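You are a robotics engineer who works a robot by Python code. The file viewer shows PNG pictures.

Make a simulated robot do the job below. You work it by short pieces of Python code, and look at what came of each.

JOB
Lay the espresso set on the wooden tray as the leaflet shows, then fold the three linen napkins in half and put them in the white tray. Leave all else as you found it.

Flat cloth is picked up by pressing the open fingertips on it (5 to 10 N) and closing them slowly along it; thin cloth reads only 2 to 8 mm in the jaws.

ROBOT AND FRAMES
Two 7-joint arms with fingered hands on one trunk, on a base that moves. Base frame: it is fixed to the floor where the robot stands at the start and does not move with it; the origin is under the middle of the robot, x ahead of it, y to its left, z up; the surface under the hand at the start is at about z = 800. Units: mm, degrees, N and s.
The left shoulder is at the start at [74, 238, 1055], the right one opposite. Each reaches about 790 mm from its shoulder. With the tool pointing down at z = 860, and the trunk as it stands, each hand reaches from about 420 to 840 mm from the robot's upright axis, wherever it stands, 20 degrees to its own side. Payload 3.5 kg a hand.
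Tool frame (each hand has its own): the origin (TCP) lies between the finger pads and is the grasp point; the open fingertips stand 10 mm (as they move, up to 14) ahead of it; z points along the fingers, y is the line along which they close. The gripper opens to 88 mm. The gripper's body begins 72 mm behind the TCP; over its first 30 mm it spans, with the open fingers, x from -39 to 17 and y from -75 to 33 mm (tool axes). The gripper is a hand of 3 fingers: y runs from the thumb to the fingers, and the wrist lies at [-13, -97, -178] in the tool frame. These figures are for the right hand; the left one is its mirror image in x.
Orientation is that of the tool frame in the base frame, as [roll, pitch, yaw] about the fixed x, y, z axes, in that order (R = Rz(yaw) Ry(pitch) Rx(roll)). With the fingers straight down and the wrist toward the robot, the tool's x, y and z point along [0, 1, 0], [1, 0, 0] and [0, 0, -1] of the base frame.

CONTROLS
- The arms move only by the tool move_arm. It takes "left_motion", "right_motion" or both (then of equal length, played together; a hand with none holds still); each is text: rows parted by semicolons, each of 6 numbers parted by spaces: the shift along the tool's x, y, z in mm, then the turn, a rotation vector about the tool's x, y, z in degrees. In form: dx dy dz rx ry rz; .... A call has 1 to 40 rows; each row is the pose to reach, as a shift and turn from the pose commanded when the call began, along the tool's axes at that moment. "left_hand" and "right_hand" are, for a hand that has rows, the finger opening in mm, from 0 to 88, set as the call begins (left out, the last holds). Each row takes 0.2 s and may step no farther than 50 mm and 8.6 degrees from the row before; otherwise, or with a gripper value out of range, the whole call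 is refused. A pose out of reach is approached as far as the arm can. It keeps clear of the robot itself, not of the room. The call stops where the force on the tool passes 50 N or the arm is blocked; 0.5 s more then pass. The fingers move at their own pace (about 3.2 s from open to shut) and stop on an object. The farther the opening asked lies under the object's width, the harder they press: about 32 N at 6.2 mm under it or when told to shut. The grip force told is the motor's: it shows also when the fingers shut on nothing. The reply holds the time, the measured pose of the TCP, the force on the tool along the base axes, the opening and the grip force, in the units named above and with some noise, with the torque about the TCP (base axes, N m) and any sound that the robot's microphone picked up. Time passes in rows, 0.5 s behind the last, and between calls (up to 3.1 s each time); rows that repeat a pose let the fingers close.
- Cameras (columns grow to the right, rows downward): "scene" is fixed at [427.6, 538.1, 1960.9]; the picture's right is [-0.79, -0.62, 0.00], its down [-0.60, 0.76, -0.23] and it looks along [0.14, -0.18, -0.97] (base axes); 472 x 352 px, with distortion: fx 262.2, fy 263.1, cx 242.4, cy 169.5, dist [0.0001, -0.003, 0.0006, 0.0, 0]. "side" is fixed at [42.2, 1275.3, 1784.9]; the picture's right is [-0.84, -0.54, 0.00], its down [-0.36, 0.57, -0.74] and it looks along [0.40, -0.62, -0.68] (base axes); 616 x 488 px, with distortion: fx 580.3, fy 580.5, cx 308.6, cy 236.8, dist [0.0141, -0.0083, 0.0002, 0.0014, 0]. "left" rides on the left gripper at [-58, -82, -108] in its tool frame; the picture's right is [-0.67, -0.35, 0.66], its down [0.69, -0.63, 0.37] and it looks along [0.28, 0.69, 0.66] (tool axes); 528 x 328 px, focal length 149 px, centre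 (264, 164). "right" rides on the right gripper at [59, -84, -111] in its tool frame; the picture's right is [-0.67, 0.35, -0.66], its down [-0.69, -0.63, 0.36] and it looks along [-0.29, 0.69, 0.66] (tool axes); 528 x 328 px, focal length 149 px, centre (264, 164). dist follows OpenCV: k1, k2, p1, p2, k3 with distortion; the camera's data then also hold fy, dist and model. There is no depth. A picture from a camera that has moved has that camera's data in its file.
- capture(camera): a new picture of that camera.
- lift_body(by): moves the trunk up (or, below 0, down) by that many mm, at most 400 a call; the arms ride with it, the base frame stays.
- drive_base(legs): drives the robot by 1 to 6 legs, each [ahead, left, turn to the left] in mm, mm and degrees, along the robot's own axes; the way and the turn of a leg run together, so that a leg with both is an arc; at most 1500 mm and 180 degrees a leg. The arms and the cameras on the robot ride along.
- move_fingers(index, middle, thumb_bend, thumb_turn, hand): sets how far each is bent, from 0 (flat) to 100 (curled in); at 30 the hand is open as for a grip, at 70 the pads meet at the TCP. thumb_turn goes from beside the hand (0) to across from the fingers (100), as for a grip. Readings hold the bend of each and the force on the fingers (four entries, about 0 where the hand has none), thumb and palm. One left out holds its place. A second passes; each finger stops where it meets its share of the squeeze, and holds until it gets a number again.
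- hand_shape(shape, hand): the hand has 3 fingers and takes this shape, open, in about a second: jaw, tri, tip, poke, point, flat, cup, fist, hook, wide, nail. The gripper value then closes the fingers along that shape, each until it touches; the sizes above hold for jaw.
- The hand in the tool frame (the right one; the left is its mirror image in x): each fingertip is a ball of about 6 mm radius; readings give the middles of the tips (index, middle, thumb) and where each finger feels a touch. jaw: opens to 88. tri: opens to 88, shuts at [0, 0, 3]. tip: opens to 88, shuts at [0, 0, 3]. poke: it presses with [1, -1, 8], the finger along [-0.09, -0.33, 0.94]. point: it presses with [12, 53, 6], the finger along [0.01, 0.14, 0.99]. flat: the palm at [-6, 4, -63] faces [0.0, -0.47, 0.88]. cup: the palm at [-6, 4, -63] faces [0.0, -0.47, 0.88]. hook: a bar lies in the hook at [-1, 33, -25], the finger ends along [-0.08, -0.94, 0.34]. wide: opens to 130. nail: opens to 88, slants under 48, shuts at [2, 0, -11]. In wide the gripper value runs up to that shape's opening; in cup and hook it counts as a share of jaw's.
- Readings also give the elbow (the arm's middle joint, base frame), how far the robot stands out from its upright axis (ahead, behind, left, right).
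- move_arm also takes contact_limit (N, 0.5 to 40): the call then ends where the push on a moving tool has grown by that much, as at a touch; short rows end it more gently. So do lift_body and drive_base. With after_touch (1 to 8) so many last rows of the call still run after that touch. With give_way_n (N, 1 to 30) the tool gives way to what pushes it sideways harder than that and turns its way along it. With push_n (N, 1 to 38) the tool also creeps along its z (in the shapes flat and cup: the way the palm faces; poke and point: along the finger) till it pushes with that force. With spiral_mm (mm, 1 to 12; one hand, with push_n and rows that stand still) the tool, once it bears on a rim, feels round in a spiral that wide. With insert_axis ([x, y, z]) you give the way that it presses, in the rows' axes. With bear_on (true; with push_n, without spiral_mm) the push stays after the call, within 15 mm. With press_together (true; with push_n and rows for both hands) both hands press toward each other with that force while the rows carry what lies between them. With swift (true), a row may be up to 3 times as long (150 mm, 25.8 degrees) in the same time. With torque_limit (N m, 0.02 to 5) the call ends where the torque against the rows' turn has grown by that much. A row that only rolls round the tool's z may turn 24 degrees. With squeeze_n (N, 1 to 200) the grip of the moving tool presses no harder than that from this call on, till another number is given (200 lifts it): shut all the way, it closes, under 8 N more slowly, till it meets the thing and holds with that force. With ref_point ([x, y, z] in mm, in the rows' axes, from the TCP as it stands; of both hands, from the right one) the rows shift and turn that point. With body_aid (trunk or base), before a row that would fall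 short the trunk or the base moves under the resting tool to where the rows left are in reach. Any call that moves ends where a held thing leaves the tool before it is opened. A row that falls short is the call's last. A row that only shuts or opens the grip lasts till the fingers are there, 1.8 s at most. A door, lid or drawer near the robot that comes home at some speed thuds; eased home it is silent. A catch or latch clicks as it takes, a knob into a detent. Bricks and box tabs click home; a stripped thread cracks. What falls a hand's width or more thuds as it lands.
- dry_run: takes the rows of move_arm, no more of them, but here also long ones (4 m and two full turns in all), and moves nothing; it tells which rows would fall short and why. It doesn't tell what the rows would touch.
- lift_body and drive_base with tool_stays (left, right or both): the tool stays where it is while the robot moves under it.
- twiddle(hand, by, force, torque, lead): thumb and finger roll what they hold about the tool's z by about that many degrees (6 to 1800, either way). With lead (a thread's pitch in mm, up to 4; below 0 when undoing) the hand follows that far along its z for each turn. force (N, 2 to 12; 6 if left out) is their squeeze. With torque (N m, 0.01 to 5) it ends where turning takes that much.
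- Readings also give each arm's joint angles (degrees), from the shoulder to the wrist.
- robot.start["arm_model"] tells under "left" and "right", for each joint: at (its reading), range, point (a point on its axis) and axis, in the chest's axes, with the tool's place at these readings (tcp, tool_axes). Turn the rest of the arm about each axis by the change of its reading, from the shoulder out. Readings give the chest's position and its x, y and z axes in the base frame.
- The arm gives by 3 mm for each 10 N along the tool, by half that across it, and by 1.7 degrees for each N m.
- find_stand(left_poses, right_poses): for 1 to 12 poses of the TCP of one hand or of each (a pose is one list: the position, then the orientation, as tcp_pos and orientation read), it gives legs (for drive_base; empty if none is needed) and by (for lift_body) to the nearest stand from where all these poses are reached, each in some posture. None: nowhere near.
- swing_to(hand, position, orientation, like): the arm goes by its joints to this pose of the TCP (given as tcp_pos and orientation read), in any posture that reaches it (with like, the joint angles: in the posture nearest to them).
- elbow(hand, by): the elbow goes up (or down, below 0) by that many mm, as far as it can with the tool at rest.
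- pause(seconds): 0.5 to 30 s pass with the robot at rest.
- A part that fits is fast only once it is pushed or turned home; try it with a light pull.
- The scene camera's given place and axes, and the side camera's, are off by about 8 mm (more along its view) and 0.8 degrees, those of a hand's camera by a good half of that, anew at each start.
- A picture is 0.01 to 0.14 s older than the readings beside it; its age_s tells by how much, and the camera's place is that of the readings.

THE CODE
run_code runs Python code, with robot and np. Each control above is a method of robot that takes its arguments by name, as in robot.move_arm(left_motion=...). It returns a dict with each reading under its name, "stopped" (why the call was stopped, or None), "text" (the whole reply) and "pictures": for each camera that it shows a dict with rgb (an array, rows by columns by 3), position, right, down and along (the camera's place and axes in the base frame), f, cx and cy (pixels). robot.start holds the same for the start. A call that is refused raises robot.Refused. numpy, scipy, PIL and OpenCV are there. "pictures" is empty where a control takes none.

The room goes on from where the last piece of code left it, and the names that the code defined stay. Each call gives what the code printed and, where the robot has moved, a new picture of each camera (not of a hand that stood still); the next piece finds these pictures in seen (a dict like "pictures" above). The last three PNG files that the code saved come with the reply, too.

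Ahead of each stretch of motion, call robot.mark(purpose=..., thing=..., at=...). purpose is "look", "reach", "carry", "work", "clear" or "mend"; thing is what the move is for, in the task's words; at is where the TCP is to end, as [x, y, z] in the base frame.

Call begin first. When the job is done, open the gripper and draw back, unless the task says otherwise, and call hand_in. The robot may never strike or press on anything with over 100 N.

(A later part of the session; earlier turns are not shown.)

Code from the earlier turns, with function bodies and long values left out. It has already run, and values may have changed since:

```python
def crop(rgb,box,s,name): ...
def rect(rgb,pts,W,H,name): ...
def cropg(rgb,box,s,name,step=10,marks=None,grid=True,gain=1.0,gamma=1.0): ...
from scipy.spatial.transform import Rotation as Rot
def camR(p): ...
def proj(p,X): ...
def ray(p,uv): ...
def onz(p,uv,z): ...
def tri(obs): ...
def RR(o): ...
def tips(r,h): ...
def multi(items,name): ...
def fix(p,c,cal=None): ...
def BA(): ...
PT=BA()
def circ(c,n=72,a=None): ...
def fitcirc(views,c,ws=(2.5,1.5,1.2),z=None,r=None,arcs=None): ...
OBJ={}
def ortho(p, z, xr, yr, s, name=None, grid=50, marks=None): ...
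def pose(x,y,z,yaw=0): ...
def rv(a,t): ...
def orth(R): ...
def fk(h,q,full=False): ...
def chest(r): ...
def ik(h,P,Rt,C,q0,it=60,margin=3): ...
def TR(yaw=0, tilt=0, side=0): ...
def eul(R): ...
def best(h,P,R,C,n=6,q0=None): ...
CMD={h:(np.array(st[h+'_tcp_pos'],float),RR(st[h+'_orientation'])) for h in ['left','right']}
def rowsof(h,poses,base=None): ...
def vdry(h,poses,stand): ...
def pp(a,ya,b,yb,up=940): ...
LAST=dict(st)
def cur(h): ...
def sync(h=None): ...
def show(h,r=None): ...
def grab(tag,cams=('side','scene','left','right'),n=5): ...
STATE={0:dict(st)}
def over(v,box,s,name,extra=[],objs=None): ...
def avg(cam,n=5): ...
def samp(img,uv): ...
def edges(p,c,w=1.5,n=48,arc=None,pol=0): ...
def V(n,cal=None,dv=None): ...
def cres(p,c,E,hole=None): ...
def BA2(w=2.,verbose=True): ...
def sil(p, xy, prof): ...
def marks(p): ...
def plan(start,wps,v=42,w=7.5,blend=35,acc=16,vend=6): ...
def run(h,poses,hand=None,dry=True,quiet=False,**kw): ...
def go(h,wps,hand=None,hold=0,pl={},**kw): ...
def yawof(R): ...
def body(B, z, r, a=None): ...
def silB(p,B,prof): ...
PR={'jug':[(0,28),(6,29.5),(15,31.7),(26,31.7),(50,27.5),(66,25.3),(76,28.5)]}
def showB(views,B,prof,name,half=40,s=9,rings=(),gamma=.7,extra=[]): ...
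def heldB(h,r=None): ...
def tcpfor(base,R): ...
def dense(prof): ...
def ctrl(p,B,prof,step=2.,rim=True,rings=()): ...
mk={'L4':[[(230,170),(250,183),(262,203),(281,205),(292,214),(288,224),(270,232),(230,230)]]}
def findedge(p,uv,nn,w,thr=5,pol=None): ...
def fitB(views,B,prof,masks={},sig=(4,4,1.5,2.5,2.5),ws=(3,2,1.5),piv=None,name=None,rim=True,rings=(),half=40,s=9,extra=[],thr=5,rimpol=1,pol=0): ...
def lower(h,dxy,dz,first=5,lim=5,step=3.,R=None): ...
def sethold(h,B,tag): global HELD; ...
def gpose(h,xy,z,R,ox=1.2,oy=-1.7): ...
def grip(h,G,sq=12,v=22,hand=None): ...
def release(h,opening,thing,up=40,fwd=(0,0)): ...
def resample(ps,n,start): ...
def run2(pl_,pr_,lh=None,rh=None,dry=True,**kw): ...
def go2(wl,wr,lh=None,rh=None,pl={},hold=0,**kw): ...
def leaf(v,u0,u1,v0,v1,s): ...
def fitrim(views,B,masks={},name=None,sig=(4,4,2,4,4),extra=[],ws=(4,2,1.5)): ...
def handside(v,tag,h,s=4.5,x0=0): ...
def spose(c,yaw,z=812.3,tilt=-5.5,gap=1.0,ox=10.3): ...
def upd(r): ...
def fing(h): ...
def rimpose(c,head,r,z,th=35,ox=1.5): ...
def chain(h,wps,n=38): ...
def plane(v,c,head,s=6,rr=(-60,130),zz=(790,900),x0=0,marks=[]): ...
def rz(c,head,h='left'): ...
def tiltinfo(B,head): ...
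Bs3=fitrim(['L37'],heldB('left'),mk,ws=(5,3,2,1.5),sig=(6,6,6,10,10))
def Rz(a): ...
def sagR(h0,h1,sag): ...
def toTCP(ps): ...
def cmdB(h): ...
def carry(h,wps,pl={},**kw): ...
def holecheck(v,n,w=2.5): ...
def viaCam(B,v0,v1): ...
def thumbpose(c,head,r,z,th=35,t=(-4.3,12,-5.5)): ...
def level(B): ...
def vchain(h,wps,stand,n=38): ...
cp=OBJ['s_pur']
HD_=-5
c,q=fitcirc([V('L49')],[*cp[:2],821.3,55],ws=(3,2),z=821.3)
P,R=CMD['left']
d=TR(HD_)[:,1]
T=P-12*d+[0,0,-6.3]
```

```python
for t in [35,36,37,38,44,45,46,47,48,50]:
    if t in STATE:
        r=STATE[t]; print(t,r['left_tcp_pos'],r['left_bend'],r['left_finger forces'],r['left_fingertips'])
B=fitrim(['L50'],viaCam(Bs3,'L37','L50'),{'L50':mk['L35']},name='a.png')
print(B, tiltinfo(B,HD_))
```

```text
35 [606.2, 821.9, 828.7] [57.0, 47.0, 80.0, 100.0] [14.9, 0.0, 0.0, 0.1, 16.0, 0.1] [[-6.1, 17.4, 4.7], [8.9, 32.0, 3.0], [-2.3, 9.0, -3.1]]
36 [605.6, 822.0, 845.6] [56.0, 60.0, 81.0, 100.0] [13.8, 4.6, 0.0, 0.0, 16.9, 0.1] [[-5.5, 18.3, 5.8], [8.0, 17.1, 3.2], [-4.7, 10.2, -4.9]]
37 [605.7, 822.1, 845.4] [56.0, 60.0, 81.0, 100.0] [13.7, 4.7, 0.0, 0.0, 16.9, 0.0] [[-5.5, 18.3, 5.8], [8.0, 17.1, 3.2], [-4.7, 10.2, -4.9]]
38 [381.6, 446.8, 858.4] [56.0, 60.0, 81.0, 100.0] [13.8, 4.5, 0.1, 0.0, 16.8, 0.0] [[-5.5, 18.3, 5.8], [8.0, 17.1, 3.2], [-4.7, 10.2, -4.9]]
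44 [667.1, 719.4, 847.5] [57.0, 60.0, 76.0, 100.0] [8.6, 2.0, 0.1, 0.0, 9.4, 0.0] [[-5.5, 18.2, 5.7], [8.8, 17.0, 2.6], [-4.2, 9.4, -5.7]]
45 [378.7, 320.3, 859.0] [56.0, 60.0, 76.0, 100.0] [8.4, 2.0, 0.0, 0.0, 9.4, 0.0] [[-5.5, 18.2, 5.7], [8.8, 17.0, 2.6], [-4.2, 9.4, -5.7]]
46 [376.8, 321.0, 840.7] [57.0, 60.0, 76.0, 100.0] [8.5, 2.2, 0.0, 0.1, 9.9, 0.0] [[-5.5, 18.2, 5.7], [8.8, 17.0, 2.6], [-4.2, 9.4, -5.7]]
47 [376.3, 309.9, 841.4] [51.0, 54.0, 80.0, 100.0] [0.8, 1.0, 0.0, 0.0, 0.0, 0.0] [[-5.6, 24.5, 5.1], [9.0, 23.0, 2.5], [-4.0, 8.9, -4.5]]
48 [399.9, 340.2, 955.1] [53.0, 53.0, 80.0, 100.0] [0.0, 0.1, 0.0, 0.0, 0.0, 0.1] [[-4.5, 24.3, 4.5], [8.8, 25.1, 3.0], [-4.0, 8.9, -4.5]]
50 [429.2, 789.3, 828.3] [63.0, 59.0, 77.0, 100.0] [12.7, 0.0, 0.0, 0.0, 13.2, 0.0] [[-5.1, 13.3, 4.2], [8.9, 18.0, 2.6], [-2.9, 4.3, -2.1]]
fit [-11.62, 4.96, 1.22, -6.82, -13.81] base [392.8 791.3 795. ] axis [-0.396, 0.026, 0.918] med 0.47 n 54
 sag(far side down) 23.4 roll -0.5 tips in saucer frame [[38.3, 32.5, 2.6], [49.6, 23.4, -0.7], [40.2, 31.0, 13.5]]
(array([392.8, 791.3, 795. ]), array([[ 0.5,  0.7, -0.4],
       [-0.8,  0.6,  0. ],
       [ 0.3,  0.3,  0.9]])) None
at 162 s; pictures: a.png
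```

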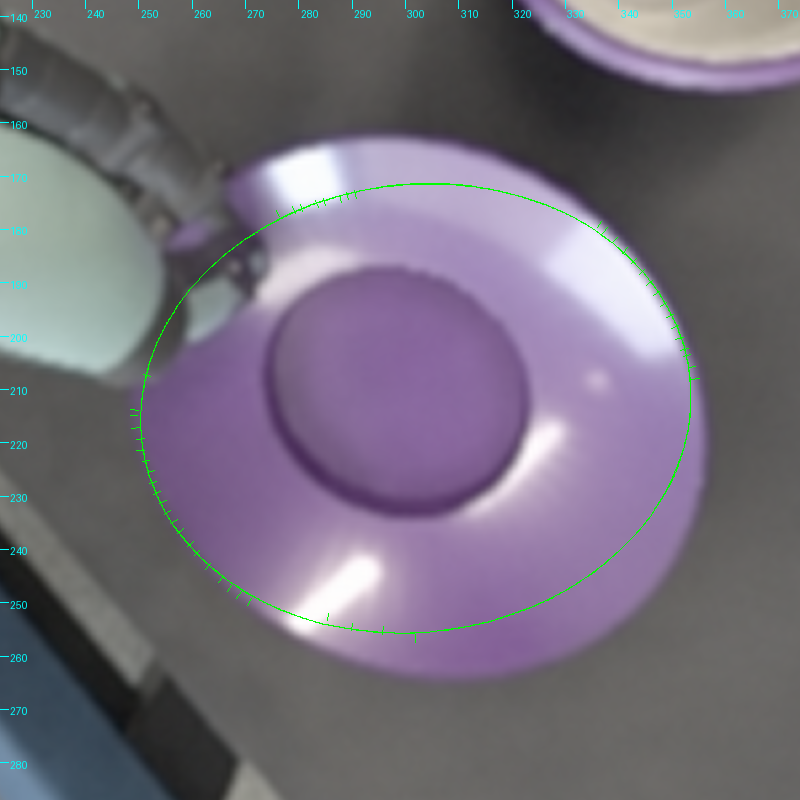

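```python
print(PR['saucer'])
B0_=(np.array([399.8,787.1,799.3]),np.eye(3))
B=fitrim(['L50'],B0_,{'L50':mk['L35']},name='a.png',ws=(8,5,3,1.5),sig=(8,8,3,8,8))
print(B, tiltinfo(B,HD_))
cropg(V('L50')['rgb'],(220,120,380,280),5,'b.png')
```

```text
[(0, 28), (6, 29), (19.5, 54), (21.5, 55.1)]
fit [-8.31, 3.31, 0.48, -3.14, -2.7] base [392.5 789.3 799.8] axis [-0.047, 0.055, 0.997] med 0.12 n 130
 sag(far side down) 3.0 roll 2.9 tips in saucer frame [[-2.7, 45.9, 14.9], [11.4, 50.6, 14.0], [-1.0, 42.7, 25.5]]
(array([392.5, 789.3, 799.8]), array([[ 1. ,  0. , -0. ],
       [ 0. ,  1. ,  0.1],
       [ 0. , -0.1,  1. ]])) None
at 162 s; pictures: a.png, b.png
```

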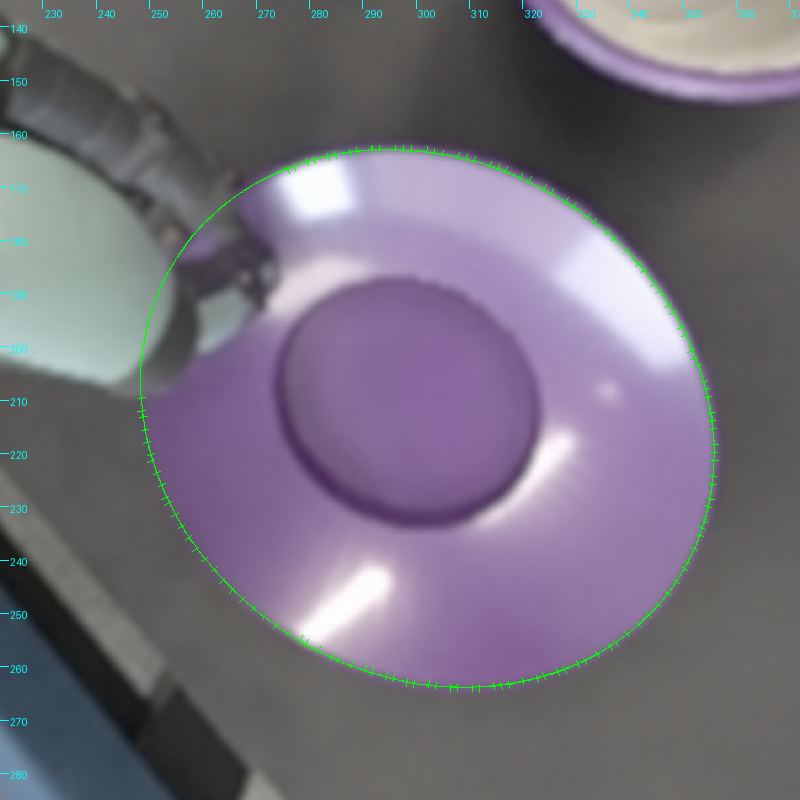

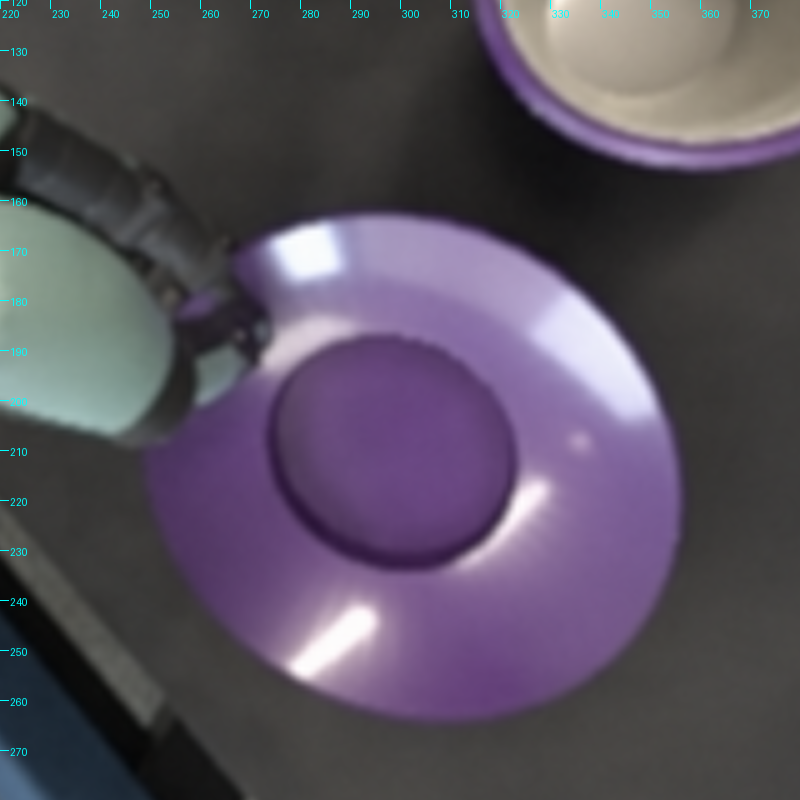

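```python
def tinfo(B,head,r):
    d=TR(head); n=B[1][:,2]; print(' sag %.1f roll %.1f'%(np.degrees(np.arcsin(-n@d[:,1])),np.degrees(np.arcsin(n@d[:,0]))),np.round((tips(r,'left')-B[0])@B[1]@np.c_[d[:,0],d[:,1],[0,0,1]],1).tolist())
print(STATE[37]['left_orientation'],STATE[44]['left_orientation'])
tinfo(Bs3,STATE[37]['left_orientation'][2]-90,STATE[37])
B44=fitrim(['L44'],viaCam(Bs3,'L37','L44'),{'L44':mk['L35']}); tinfo(level(B44),STATE[44]['left_orientation'][2]-90,STATE[44])
print(LAST['text'])
```

```text
[-144.9, -0.1, 139.9] [-144.9, -0.3, 169.5]
 sag 9.0 roll -5.9 [[0.5, 43.6, 13.8], [14.3, 44.3, 15.1], [2.7, 45.2, 27.0]]
fit [-2.18, -1.09, -1.59, 1.53, -1.21] base [664.2 688.9 810.1] axis [0.056, -0.198, 0.979] med 0.1 n 121
 sag 10.7 roll -5.2 [[-1.0, 45.5, 14.2], [13.5, 46.8, 16.0], [1.5, 47.6, 28.3]]
clock: 0.0
left_tcp_pos: [307.1, 468.5, 965.9]
left_orientation: [-180.0, -0.1, 89.9]
left_force: [0.0, 0.0, 0.0]
left_torque: [0.0, 0.0, 0.0]
left_finger_gap: 87.6
left_finger_force: 0.1
left_shape: jaw
left_bend: [30.0, 30.0, 30.0, 97.0]
left_finger forces: [0.0, 0.0, 0.0, 0.0, 0.1, 0.0]
left_fingertips: [[-5.3, 48.7, 1.6], [8.9, 50.8, 2.9], [0.3, -50.1, 1.2]]
left_joint angles: [-48.1, 66.2, 81.7, 132.2, 120.1, -86.0, 36.8]
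left_elbow: [-61.0, 509.0, 1048.0]
right_tcp_pos: [447.1, -315.8, 1022.0]
right_orientation: [-180.0, 0.0, 90.0]
right_force: [0.0, 0.0, 0.0]
right_torque: [0.0, 0.0, 0.0]
right_finger_gap: 87.6
right_finger_force: 0.1
right_shape: jaw
right_bend: [30.0, 30.0, 30.0, 97.0]
right_finger forces: [0.0, 0.0, 0.0, 0.0, 0.1, 0.1]
right_fingertips: [[5.1, 49.5, 2.7], [-8.8, 50.6, 2.8], [0.0, -49.7, 1.3]]
right_joint angles: [73.6, 112.7, -34.9, 131.0, -110.6, 81.9, -153.2]
right_elbow: [133.0, -516.0, 1165.0]
trunk travel left (down, up): [-139.0, 316.0]
robot x, y, heading: [-1.1, -3.4, 0.1]
stands out: [510.0, 240.0, 570.0, 590.0]
chest position: [50.3, 0.3, 1054.6]
chest axes: [[0.9654, -0.0001, -0.2609], [0.0, 1.0, -0.0003], [0.2609, 0.0003, 0.9654]]
at 162 s; pictures: none, as the robot has not moved
```

```python
r=upd(robot.move_fingers(middle=66,hand='left')); fing('left'); print(rz(c,HD_))
grab(51,('left',))
B=fitrim(['L51'],B,{'L51':mk['L35']},name='a.png',ws=(5,3,1.5),sig=(8,8,3,8,8)); tiltinfo(B,HD_)
```

```text
tips [[-4.9, 12.2, 3.6], [8.7, 11.8, 3.7], [-2.4, 3.3, -1.8]] bend [63.0, 63.0, 75.0, 100.0] f [11.6, 2.4, 0.1, 0.0, 14.0, 0.0] touch [[-4.8, 10.5, 0.9], [9.5, 8.1, 2.8], [-3.4, 6.5, 0.3]]
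[[ -0.   36.8 818.2]
 [ 13.6  36.4 818.3]
 [  2.5  32.6 827.7]]
fit [-1.09, -0.46, -0.48, 1.8, -0.17] base [391.4 789.5 799.3] axis [-0.05, 0.023, 0.998] med 0.1 n 131
 sag(far side down) 3.0 roll 1.1 tips in saucer frame [[-1.9, 46.2, 16.4], [11.7, 45.9, 16.8], [0.4, 42.6, 26.2]]
at 163 s; pictures: scene, side, a.png
```

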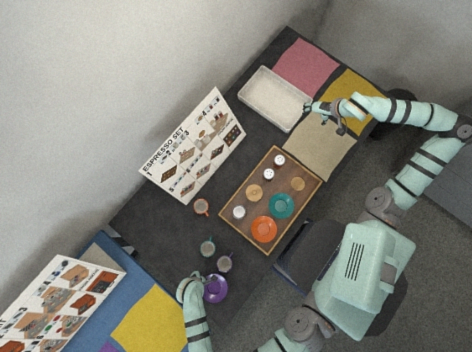

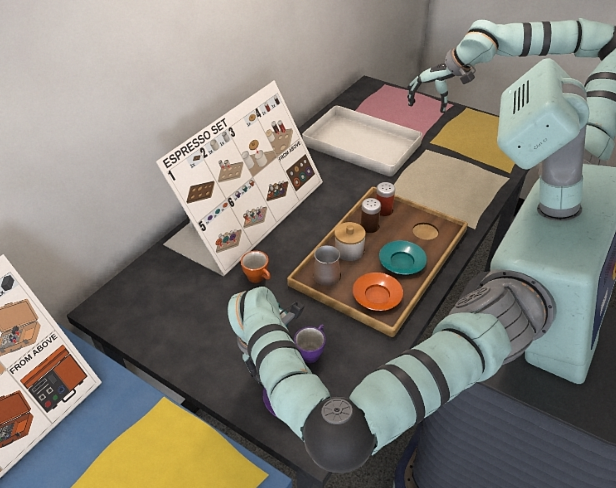

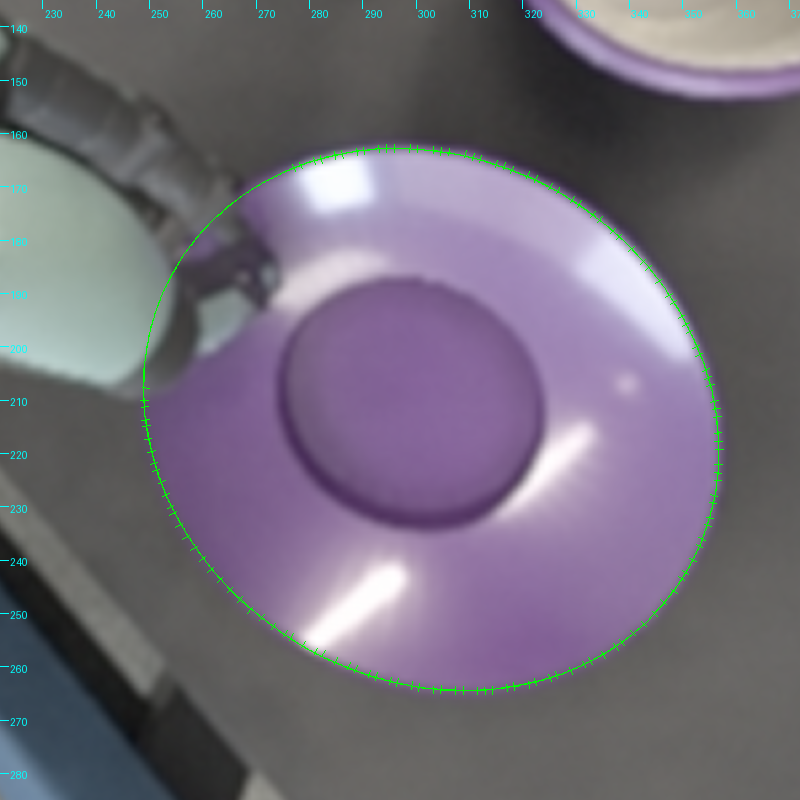

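```python
robot.mark(purpose='carry',thing='purple saucer',at=[398,208,838])
sync('left'); P,R=CMD['left']
run('left',[(P+[0,0,4],R),(P+[0,0,11],R),(P+[0,0,19],R)]); fing('left')
grab(52,('left',))
B=fitrim(['L52'],viaCam(B,'L51','L52'),{'L52':mk['L35']},name='a.png',ws=(9,6,3,1.5),sig=(8,8,6,12,12)); tiltinfo(B,HD_)
```

```text
left t 164.3 pos [429.3, 789.6, 847.8] ori [-145.2, 0.0, 84.9] F [-1.0, -0.7, -3.1] gap 0.0 gF 13.5 elbow [203.0, 940.0, 1101.0] stop None
   ['left_touch: [[-4.4, 9.1, 3.9], [10.2, 5.7, 1.4], [-2.1, 6.4, 0.6]]', "left joints allow a turn about the tool's z of: [70.0, -110.0]"]
 tips [[-4.9, 12.2, 3.6], [10.7, 10.6, 2.4], [-2.8, 2.2, -0.8]] bend [63.0, 68.0, 74.0, 100.0] f [10.1, 3.4, 0.0, 0.1, 12.8, 0.1] touch [[-4.4, 9.1, 3.9], [10.2, 5.7, 1.4], [-2.1, 6.4, 0.6]]
fit [1.68, -2.08, -10.04, 8.33, -16.84] base [399.7 790.4 810.2] axis [-0.339, -0.118, 0.933] med 0.2 n 117
 sag(far side down) 19.1 roll -8.5 tips in saucer frame [[0.4, 44.6, 14.0], [16.1, 44.2, 13.7], [4.0, 42.2, 24.3]]
at 164 s; pictures: scene, left, side, a.png
```

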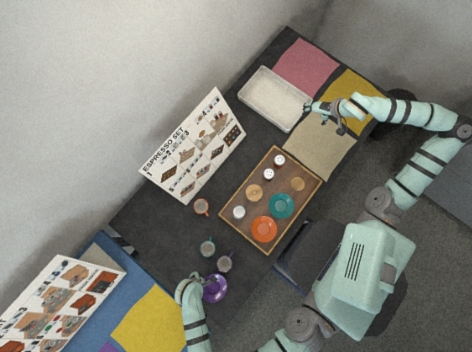

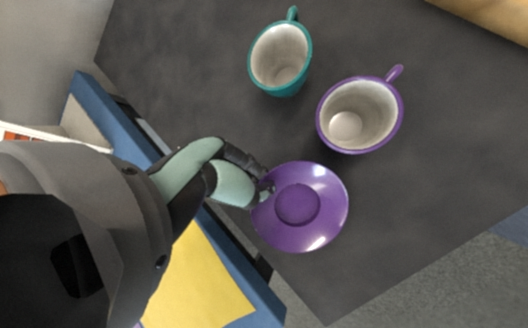

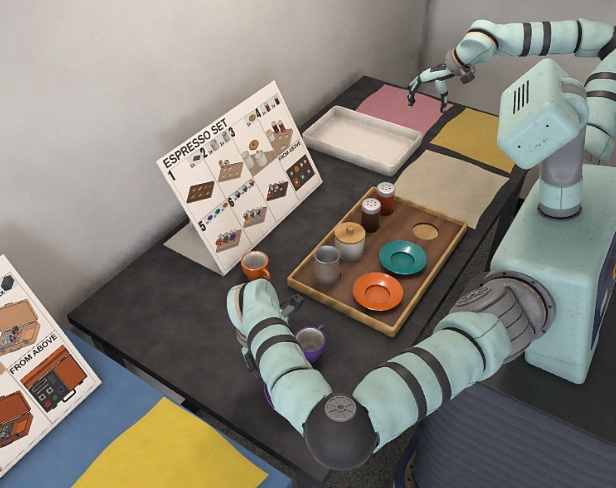

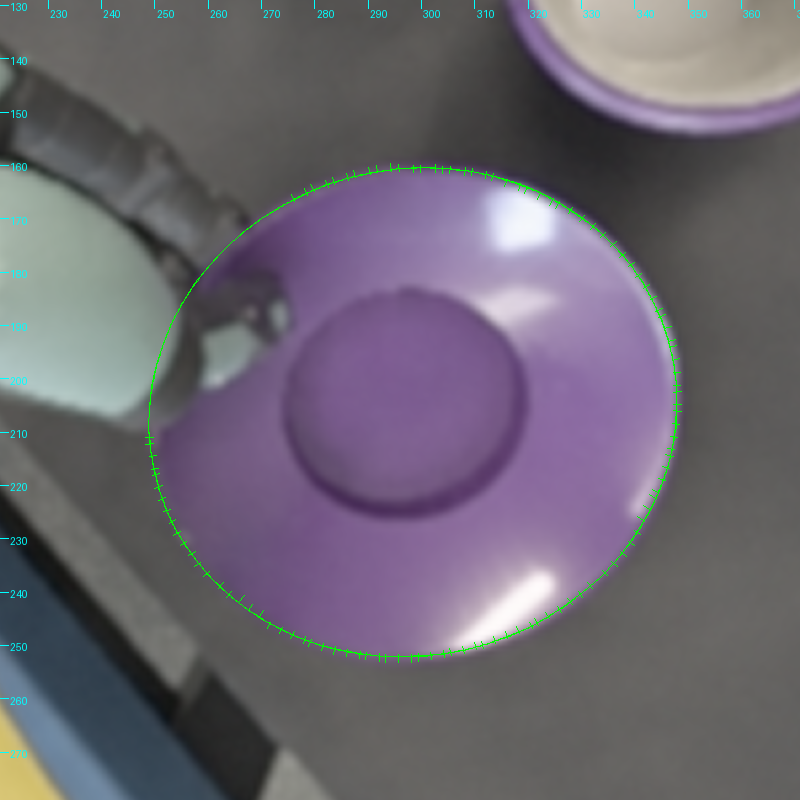

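```python
Bq=level(B); sethold('left',Bq,'L52' if 'L52' in STATE else 52)
P,R=CMD['left']; ax=TR(HD_)[:,0]
Rt=lambda a:Rot.from_rotvec(np.radians(a)*ax).as_matrix()
print(eul(Rt(6)@R),eul(R), (Rt(6)@Bq[1])[:,2])
run('left',[(P+[0,0,5],Rt(2)@R),(P+[0,0,11],Rt(4)@R),(P+[0,0,16],Rt(6)@R)]); fing('left')
grab(53,('left',))
B=fitrim(['L53'],viaCam(B,'L52','L53'),{'L53':mk['L35']},name='a.png',ws=(6,3,1.5),sig=(8,8,6,12,12)); tiltinfo(B,HD_)
```

```text
[-139.     0.    84.9] [-145.     0.    84.9] [-0.2 -0.1  1. ]
left t 165.4 pos [429.8, 789.7, 863.3] ori [-139.2, 0.0, 85.1] F [-0.5, -2.0, -3.8] gap 0.0 gF 13.1 elbow [220.0, 935.0, 1099.0] stop None
   ['left_touch: [[-4.8, 9.0, 4.3], [10.1, 5.9, 0.9], [-1.7, 5.1, -0.4]]', "left joints allow a turn about the tool's z of: [60.0, -110.0]"]
 tips [[-4.9, 12.2, 3.6], [10.7, 10.6, 2.4], [-2.8, 2.2, -0.8]] bend [63.0, 68.0, 74.0, 100.0] f [9.9, 3.3, 0.1, 0.0, 12.5, 0.1] touch [[-4.8, 9.0, 4.3], [10.1, 5.9, 0.9], [-1.7, 5.1, -0.4]]
fit [0.27, -0.36, -2.33, 0.0, -3.07] base [397.8 790.5 827.3] axis [-0.291, -0.128, 0.948] med 0.24 n 117
 sag(far side down) 16.2 roll -8.8 tips in saucer frame [[0.6, 44.4, 13.6], [16.3, 44.0, 13.2], [4.3, 42.6, 24.0]]
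at 165 s; pictures: scene, left, side, a.png
```

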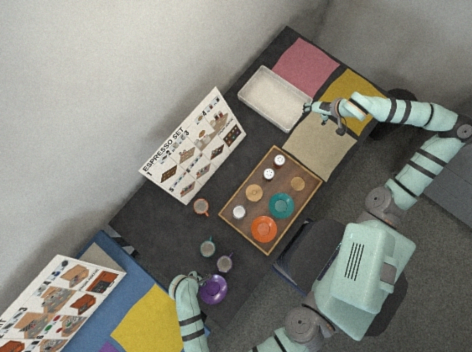

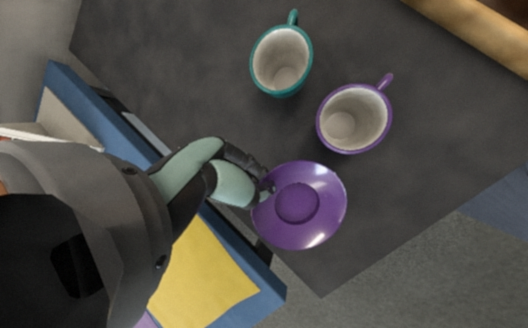

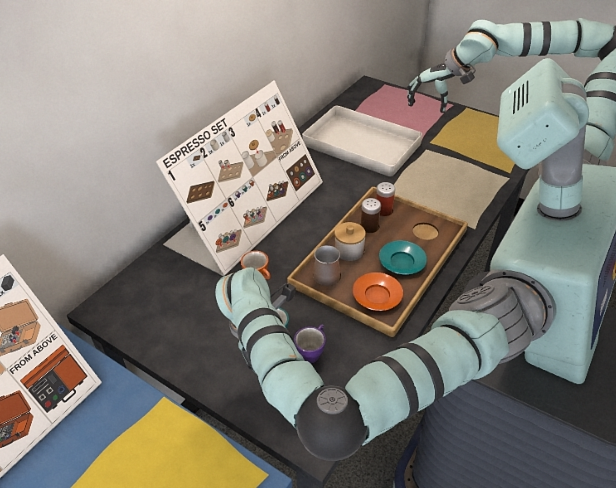

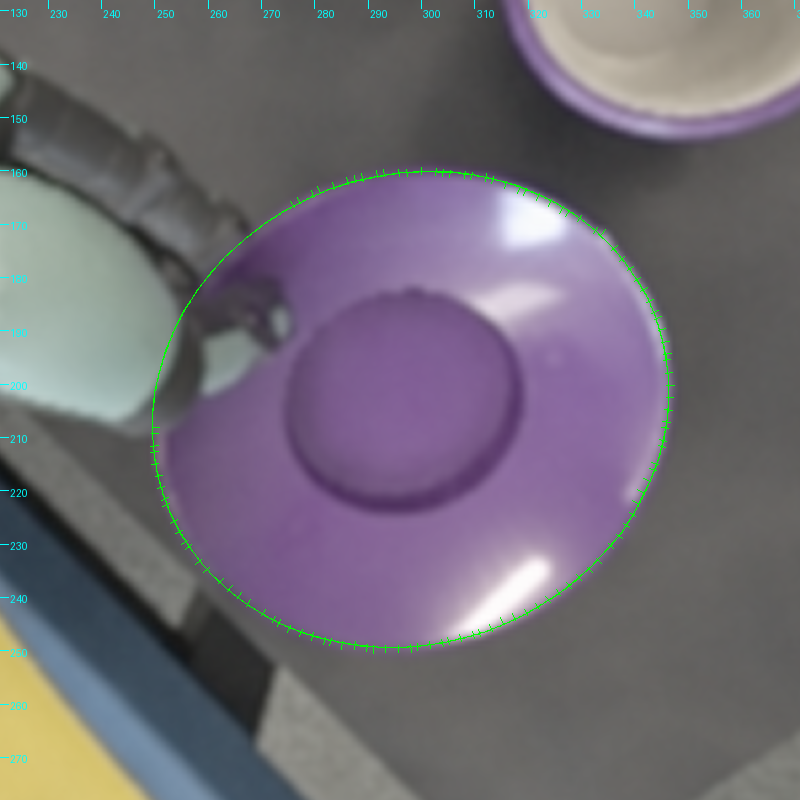

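```python
Bq=level(B); sethold('left',Bq,'L53' if 'L53' in STATE else 53); Bp3=Bq
h0=HD_; h1=-39; H=OBJ['h_pur']
B0=cmdB('left')[0]
wps=[(B0+[-8,0,90],sagR(h0,h0-2,13)),([H[0],H[1],917],sagR(h0,h1,10)),([H[0],H[1],829],sagR(h0,h1,10))]
print([ (np.round(tcpfor(*w)[0]),eul(tcpfor(*w)[1])) for w in wps])
print(chain('left',[tcpfor(*w) for w in wps]+[tcpfor([H[0],H[1],808],sagR(h0,h1,10))]))
```

```text
[(array([402., 790., 871.]), array([ -1.2, -12.9,  -1.9])), (array([379., 225., 870.]), array([ -0.9, -10. , -33.9])), (array([379., 225., 782.]), array([ -0.9, -10. , -33.9]))]
left hand would fall short: row 12, 13, 14, 15, 16, 17, 18, 19, 20, 21, 22, 23, 24, 25, 26, 27, 28, 29, 30, 31, 32, 33, 34, 35, 36 (row 12: joint 3, 5 at its end (1 is at the shoulder); short by 1.0 mm and 3.0 degrees; no clear posture reaches the last pose from here; it does with the base 0.0 mm ahead and -200.0 to the left and the trunk moved by -150.0; with body_aid the robot looks for a place from which the rows are in reach)
at 165 s; pictures: scene, side
```

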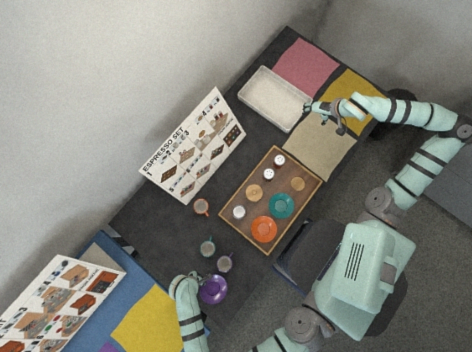

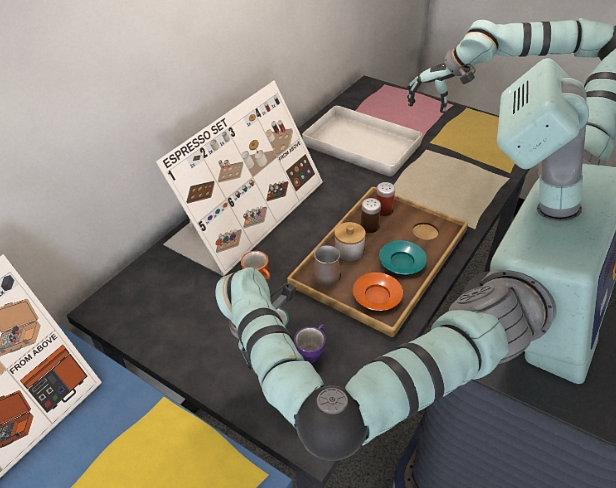

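```python
for sag,h1 in [(10,-39),(10,-45),(13,-39),(10,-30)]:
    wps=[(B0+[-8,0,90],sagR(h0,h0-2,13)),(np.array([H[0],H[1],917]),sagR(h0,h1,sag)),(np.array([H[0],H[1],808]),sagR(h0,h1,sag))]
    T=toTCP(wps); print(sag,h1,[ (np.round(t[0]),eul(t[1])) for t in T])
    print(chain('left',T))
```

```text
10 -39 [(array([423., 793., 951.]), array([-136. ,    8.9,   82.3])), (array([403., 214., 949.]), array([-132.9,    8.9,   50.8])), (array([403., 214., 840.]), array([-132.9,    8.9,   50.8]))]
left hand would fall short: row 17, 18, 19, 20, 21 (row 17: the arm would meet the robot's body; short by 31.0 mm and 1.0 degrees; no clear posture reaches the last pose from here; it does with the base 100.0 mm ahead and 0.0 to the left; it does with the tool turned by [-9.0, -12.0, 2.0] degrees about the base axes; with body_aid the robot looks for a place from which the rows are in reach)
10 -45 [(array([423., 793., 951.]), array([-136. ,    8.9,   82.3])), (array([401., 210., 949.]), array([-132.9,    8.9,   44.8])), (array([401., 210., 840.]), array([-132.9,    8.9,   44.8]))]
left hand would fall short: row 16, 17, 18, 19, 20, 21 (row 16: the arm would meet the robot's body; short by 9.0 mm and 1.0 degrees; no clear posture reaches the last pose from here; it does with the base 0.0 mm ahead and -100.0 to the left; it does with the tool turned by [-10.0, -11.0, 2.0] degrees about the base axes; with body_aid the robot looks for a place from which the rows are in reach)
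13 -39 [(array([423., 793., 951.]), array([-136. ,    8.9,   82.3])), (array([401., 215., 950.]), array([-136. ,    8.9,   50.3])), (array([401., 215., 841.]), array([-136. ,    8.9,   50.3]))]
left hand would fall short: row 17, 18, 19, 20, 21 (row 17: the arm would meet the robot's body; short by 18.0 mm and 1.0 degrees; no clear posture reaches the last pose from here; it does with the base 100.0 mm ahead and 0.0 to the left; it does with the tool turned by [-1.0, -14.0, -6.0] degrees about the base axes; with body_aid the robot looks for a place from which the rows are in reach)
10 -30 [(array([423., 793., 951.]), array([-136. ,    8.9,   82.3])), (array([405., 219., 949.]), array([-132.9,    8.9,   59.8])), (array([405., 219., 840.]), array([-132.9,    8.9,   59.8]))]
left hand would fall short: row 17, 18, 19, 20, 21 (row 17: the arm would meet the robot's body; short by 9.0 mm and 0.0 degrees; the last pose is in reach with the trunk moved by -50.0 mm; with body_aid the robot looks for a place from which the rows are in reach)
at 165 s; pictures: scene, side
```

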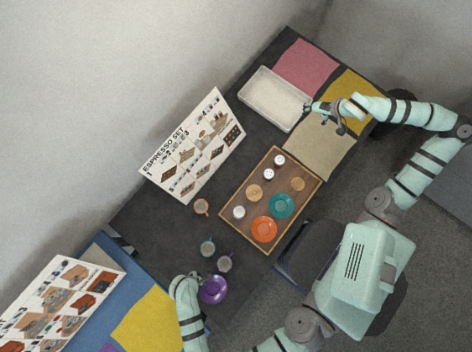

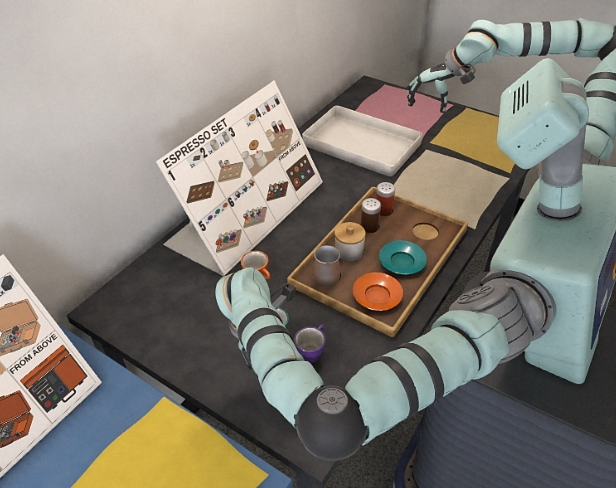

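```python
x0,y0,a0=LAST['robot x, y, heading']; print(x0,y0,a0, LAST['chest position'])
for st in [(10,300,0),(0,280,0),(10,250,0),(-10,280,0)]:
  for sag,h1 in [(10,-39)]:
    wps=[(np.array([B0[0]-10,st[1]+370,917]),sagR(h0,h0-2,13)),(np.array([H[0],H[1],917]),sagR(h0,h1,sag)),(np.array([H[0],H[1],806]),sagR(h0,h1,sag))]
    T=toTCP(wps); print(st,sag,h1,vchain('left',T,st))
```

```text
14.4 415.8 0.4 [54.9, 417.0, 1078.4]
(10, 300, 0) 10 -39 every row is in reach
(0, 280, 0) 10 -39 every row is in reach
(10, 250, 0) 10 -39 every row is in reach
(-10, 280, 0) 10 -39 every row is in reach
at 165 s; pictures: scene, side
```

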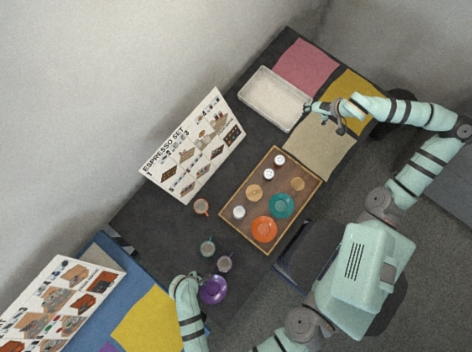

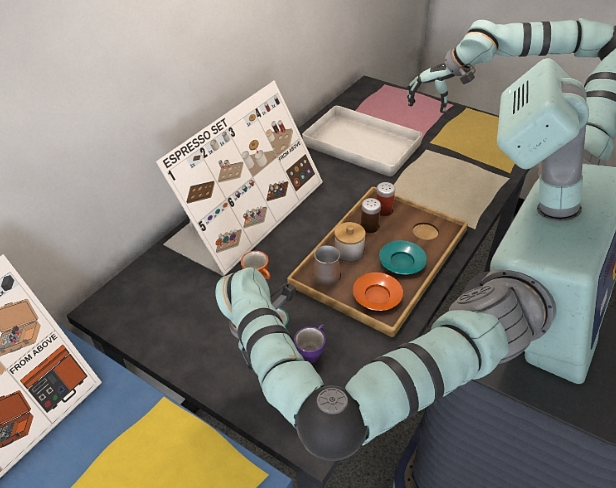

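```python
cups={'pur':((417,688),(370.8,230.9),-89),'teal':((507,684),(373.2,356.5),-70),'or':((638.5,570),(372.9,480.5),166)}
def cupchain(n,y0,st,pre=[]):
    a,b,hd=cups[n]; y1=y0+((-90.7-hd+180)%360-180)
    w=pre+[([*a,920],TR(y0)),([*a,849],TR(y0)),([*a,965],TR(y0)),([*b,965],TR(y1)),([*b,862],TR(y1))]
    return round(y1),vchain('left',w,st)[:150]
for st in [(0,280,0),(-10,280,0),(10,300,0)]:
    print(st)
    for n,ys in [('pur',[-30,-15]),('teal',[-10,5]),('or',[-60,-70,-50])]:
        for y0 in ys: print('  ',n,y0,cupchain(n,y0,st))
```

```text
(0, 280, 0)
   pur -30 (-32, 'left hand would fall short: row 20, 21, 22, 23, 24, 25, 26 (row 20: joint 2 at its end (1 is at the shoulder); short by 44.0 mm and 0.0 degrees; anoth')
   pur -15 (-17, 'left hand would fall short: row 19, 20, 21, 22, 23, 24, 25, 26 (row 19: joint 2 at its end (1 is at the shoulder); short by 27.0 mm and 0.0 degrees; a')
   teal -10 (-31, 'left hand would fall short: row 18, 19, 20, 21, 22, 23 (row 18: joint 4, 6 at its end (1 is at the shoulder); short by 29.0 mm and 2.0 degrees; the la')
   teal 5 (-16, 'left hand would fall short: row 17, 18, 19, 20, 21, 22, 23 (row 17: joint 4 at its end (1 is at the shoulder); short by 28.0 mm and 2.0 degrees; the l')
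   or -60 (43, 'left hand would fall short: row 26, 27, 28, 29, 30, 31 (row 26: joint 4, 7 at its end (1 is at the shoulder); short by 24.0 mm and 8.0 degrees; the la')
   or -70 (33, 'left hand would fall short: row 26, 27, 28, 29, 30, 31, 32 (row 26: joint 4 at its end (1 is at the shoulder); short by 10.0 mm and 4.0 degrees; the l')
   or -50 (53, 'left hand would fall short: row 27, 28, 29, 30 (row 27: joint 3, 4, 7 at its end (1 is at the shoulder); short by 14.0 mm and 1.0 degrees; the last po')
(-10, 280, 0)
   pur -30 (-32, 'every row is in reach')
   pur -15 (-17, 'left hand would fall short: row 19, 20, 21, 22, 23, 24, 25, 26 (row 19: joint 2 at its end (1 is at the shoulder); short by 28.0 mm and 0.0 degrees; a')
   teal -10 (-31, 'every row is in reach')
   teal 5 (-16, 'left hand would fall short: row 20 (row 20: joint 4, 6 at its end (1 is at the shoulder); short by 24.0 mm and 0.0 degrees; another posture of the arm')
   or -60 (43, 'left hand would fall short: row 28, 29, 30, 31 (row 28: joint 1, 3, 4 at its end (1 is at the shoulder); short by 36.0 mm and 0.0 degrees; the last po')
   or -70 (33, 'left hand would fall short: row 27, 28, 29, 30, 31, 32 (row 27: joint 4 at its end (1 is at the shoulder); short by 20.0 mm and 7.0 degrees; the last ')
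   or -50 (53, 'left hand would fall short: row 27, 28, 29, 30 (row 27: joint 3, 4, 7 at its end (1 is at the shoulder); short by 11.0 mm and 0.0 degrees; the last po')
(10, 300, 0)
   pur -30 (-32, 'left hand would fall short: row 19, 20, 21, 22, 23, 24, 25, 26 (row 19: joint 2 at its end (1 is at the shoulder); short by 19.0 mm and 0.0 degrees; a')
   pur -15 (-17, 'left hand would fall short: row 18, 19, 20, 21, 22, 23, 24, 25, 26 (row 18: joint 2 at its end (1 is at the shoulder); short by 4.0 mm and 0.0 degrees')
   teal -10 (-31, 'left hand would fall short: row 17, 18, 19, 20, 21, 22, 23 (row 17: joint 4, 6 at its end (1 is at the shoulder); short by 12.0 mm and 1.0 degrees; th')
   teal 5 (-16, 'left hand would fall short: row 17, 18, 19, 20, 21, 22, 23 (row 17: joint 4, 6 at its end (1 is at the shoulder); short by 45.0 mm and 3.0 degrees; th')
   or -60 (43, 'left hand would fall short: row 25, 26, 27, 28, 29, 30, 31 (row 25: joint 4, 7 at its end (1 is at the shoulder); short by 12.0 mm and 4.0 degrees; th')
   or -70 (33, 'left hand would fall short: row 26, 27, 28, 29, 30, 31, 32 (row 26: joint 4 at its end (1 is at the shoulder); short by 21.0 mm and 8.0 degrees; the l')
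   or -50 (53, 'left hand would fall short: row 27, 28, 29, 30 (row 27: joint 1, 3, 4, 7 at its end (1 is at the shoulder); short by 8.0 mm and 0.0 degrees; another p')
at 165 s; pictures: scene, side
```

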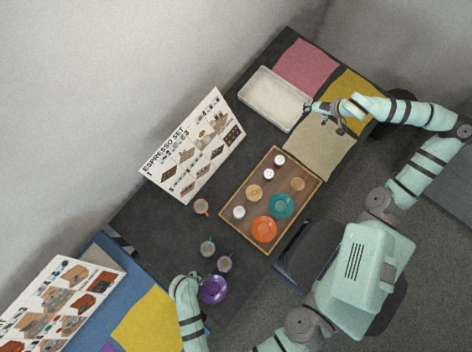

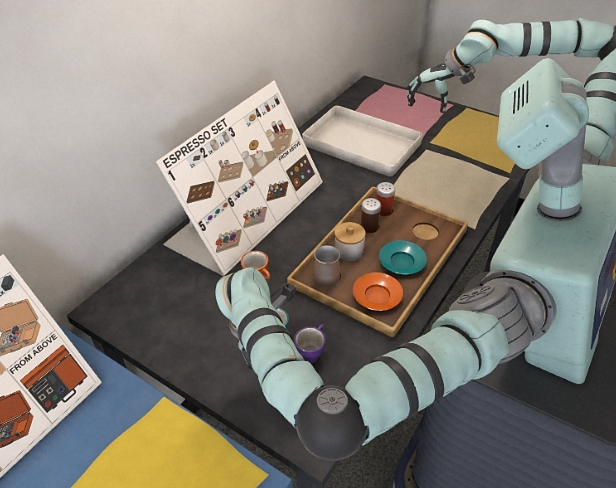

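```python
def short(t):
    import re
    if 'every row' in t: return 'ok'
    m=re.search(r'\(row (\d+): (.*?)(\(1 is at the shoulder\))?; short by ([\d.]+) mm and ([\d.]+)',t)
    return t[:80] if not m else 'r%s %s %s/%s'%(m.group(1),m.group(2)[:22],m.group(4),m.group(5))
def cupchain(n,y0,st,pre=[],zc=945):
    a,b,hd=cups[n]; y1=y0+((-90.7-hd+180)%360-180)
    w=pre+[([*a,900],TR(y0)),([*a,849],TR(y0)),([*a,zc],TR(y0)),([*b,zc],TR(y1)),([*b,862],TR(y1))]
    return short(vchain('left',w,st))
for st in [(-30,280,0),(-50,280,0),(-70,280,0),(-30,230,0),(-50,230,0),(-50,320,0)]:
    wps=[(np.array([B0[0]-10+st[0]-x0,st[1]+370,917]),sagR(h0,h0-2,13)),(np.array([H[0],H[1],917]),sagR(h0,-39,10)),(np.array([H[0],H[1],806]),sagR(h0,-39,10))]
    print(st,'saucer',short(vchain('left',toTCP(wps),st)))
    for n,ys in [('pur',[-40,-25]),('teal',[-20,-5]),('or',[-50,-60,-70])]:
        print('  ',n,[(y0_,cupchain(n,y0_,st)) for y0_ in ys])
```

```text
(-30, 280, 0) saucer ok
   pur [(-40, 'ok'), (-25, 'ok')]
   teal [(-20, 'ok'), (-5, 'ok')]
   or [(-50, 'r27 joint 3, 7 at its end  27.0/0.0'), (-60, 'r28 joint 3, 7 at its end  18.0/0.0'), (-70, 'r30 joint 4, 7 at its end  9.0/0.0')]
(-50, 280, 0) saucer ok
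   pur [(-40, 'ok'), (-25, 'ok')]
   teal [(-20, 'ok'), (-5, 'ok')]
   or [(-50, 'r27 joint 3, 7 at its end  10.0/0.0'), (-60, 'r29 joint 3, 7 at its end  16.0/1.0'), (-70, 'ok')]
(-70, 280, 0) saucer ok
   pur [(-40, 'ok'), (-25, 'ok')]
   teal [(-20, 'ok'), (-5, 'ok')]
   or [(-50, 'r28 joint 3, 7 at its end  7.0/0.0'), (-60, 'ok'), (-70, 'r11 the arm is stretched 16.0/4.0')]
(-30, 230, 0) saucer ok
   pur [(-40, 'ok'), (-25, 'ok')]
   teal [(-20, 'ok'), (-5, 'ok')]
   or [(-50, 'r27 joint 3, 7 at its end  25.0/1.0'), (-60, 'r27 joint 3, 4 at its end  10.0/0.0'), (-70, 'r27 joint 4 at its end  15.0/6.0')]
(-50, 230, 0) saucer ok
   pur [(-40, 'ok'), (-25, 'ok')]
   teal [(-20, 'ok'), (-5, 'ok')]
   or [(-50, 'r27 joint 3, 7 at its end  7.0/1.0'), (-60, 'ok'), (-70, 'r11 the arm is stretched 12.0/3.0')]
(-50, 320, 0) saucer ok
   pur [(-40, 'ok'), (-25, 'ok')]
   teal [(-20, 'ok'), (-5, 'ok')]
   or [(-50, 'r28 joint 3, 7 at its end  8.0/0.0'), (-60, 'r29 joint 3, 7 at its end  10.0/0.0'), (-70, 'r30 joint 7 at its end  6.0/0.0')]
at 165 s; pictures: scene, side
```

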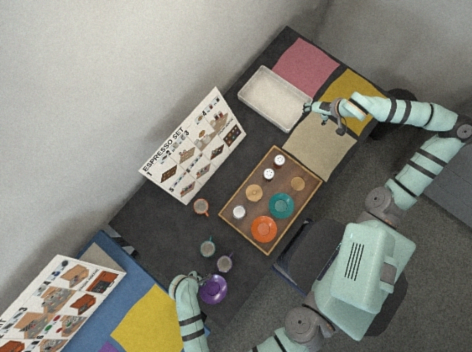

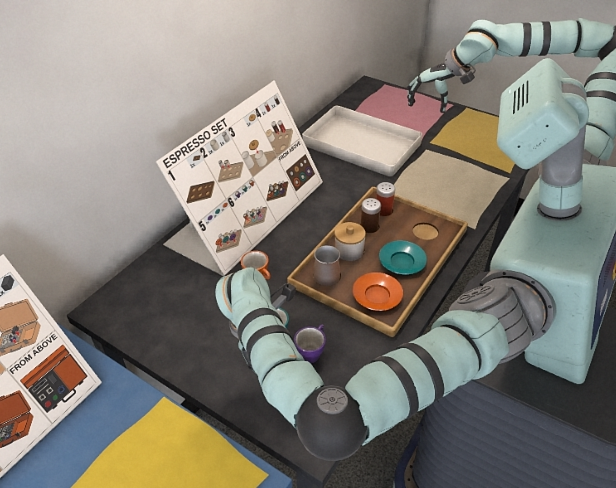

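```python
st=(-58,260,0)
print([(y_,cupchain('or',y_,st)) for y_ in (-58,-63,-68)],cupchain('pur',-25,st),cupchain('teal',-10,st))
robot.mark(purpose='carry',thing='purple saucer',at=[403,214,840])
carry('left',[(B0+[0,-12,88],sagR(h0,h0-3,12))],pl=dict(v=28,w=6,acc=8,vend=8)); fing('left')
x0,y0,a0=LAST['robot x, y, heading']
d=Rz(-a0)@np.array([st[0]-x0,st[1]-y0,0])
r=upd(robot.drive_base(legs=[[round(d[0]),round(d[1]),-a0]])); print(r['stopped'],LAST['robot x, y, heading']); sync(); show('left'); fing('left')
grab(54,('left',))
B=fitrim(['L54'],viaCam(B,'L53','L54'),{'L54':mk['L35']},name='a.png',ws=(6,3,1.5),sig=(8,8,6,12,12)); tiltinfo(B,HD_-3)
```

```text
[(-58, 'r29 joint 3, 7 at its end  12.0/0.0'), (-63, 'ok'), (-68, 'r11 the arm is stretched 8.0/1.0')] ok ok
rows 7
left t 167.2 pos [432.5, 780.3, 948.4] ori [-135.0, 9.1, 82.1] F [-0.5, 0.4, -3.1] gap 0.0 gF 12.2 elbow [228.0, 929.0, 1123.0] stop None
   ['left_touch: [[-5.2, 8.9, 4.3], [9.8, 5.4, 0.8], [-1.4, 4.8, -0.3]]', "left joints allow a turn about the tool's z of: [20.0, -90.0]"]
 tips [[-4.9, 12.2, 3.6], [10.7, 10.6, 2.4], [-2.9, 1.1, -0.7]] bend [63.0, 68.0, 74.0, 100.0] f [9.8, 3.4, 0.0, 0.0, 12.3, 0.0] touch [[-5.2, 8.9, 4.3], [9.8, 5.4, 0.8], [-1.4, 4.8, -0.3]]
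None [-60.9, 261.5, -0.2]
left t 169.1 pos [362.2, 620.3, 949.6] ori [-135.0, 8.9, 81.6] F [0.0, -1.7, -3.0] gap 0.0 gF 12.9 elbow [160.0, 771.0, 1124.0] stop None
 tips [[-4.9, 12.2, 3.6], [10.7, 10.6, 2.4], [-2.9, 1.1, -0.7]] bend [63.0, 68.0, 74.0, 100.0] f [9.6, 3.3, 0.0, 0.0, 12.2, 0.1] touch [[-4.7, 8.6, 3.8], [9.7, 6.2, 1.0], [-2.9, 5.5, 0.1]]
fit [0.31, 0.06, -2.08, 1.08, -2.53] base [328.2 618.6 914.5] axis [-0.252, 0.011, 0.968] med 0.13 n 109
 sag(far side down) 14.5 roll -1.4 tips in saucer frame [[3.0, 44.3, 14.1], [18.7, 43.0, 13.3], [6.9, 42.1, 25.3]]
at 169 s; pictures: scene, right, left, side, a.png
```

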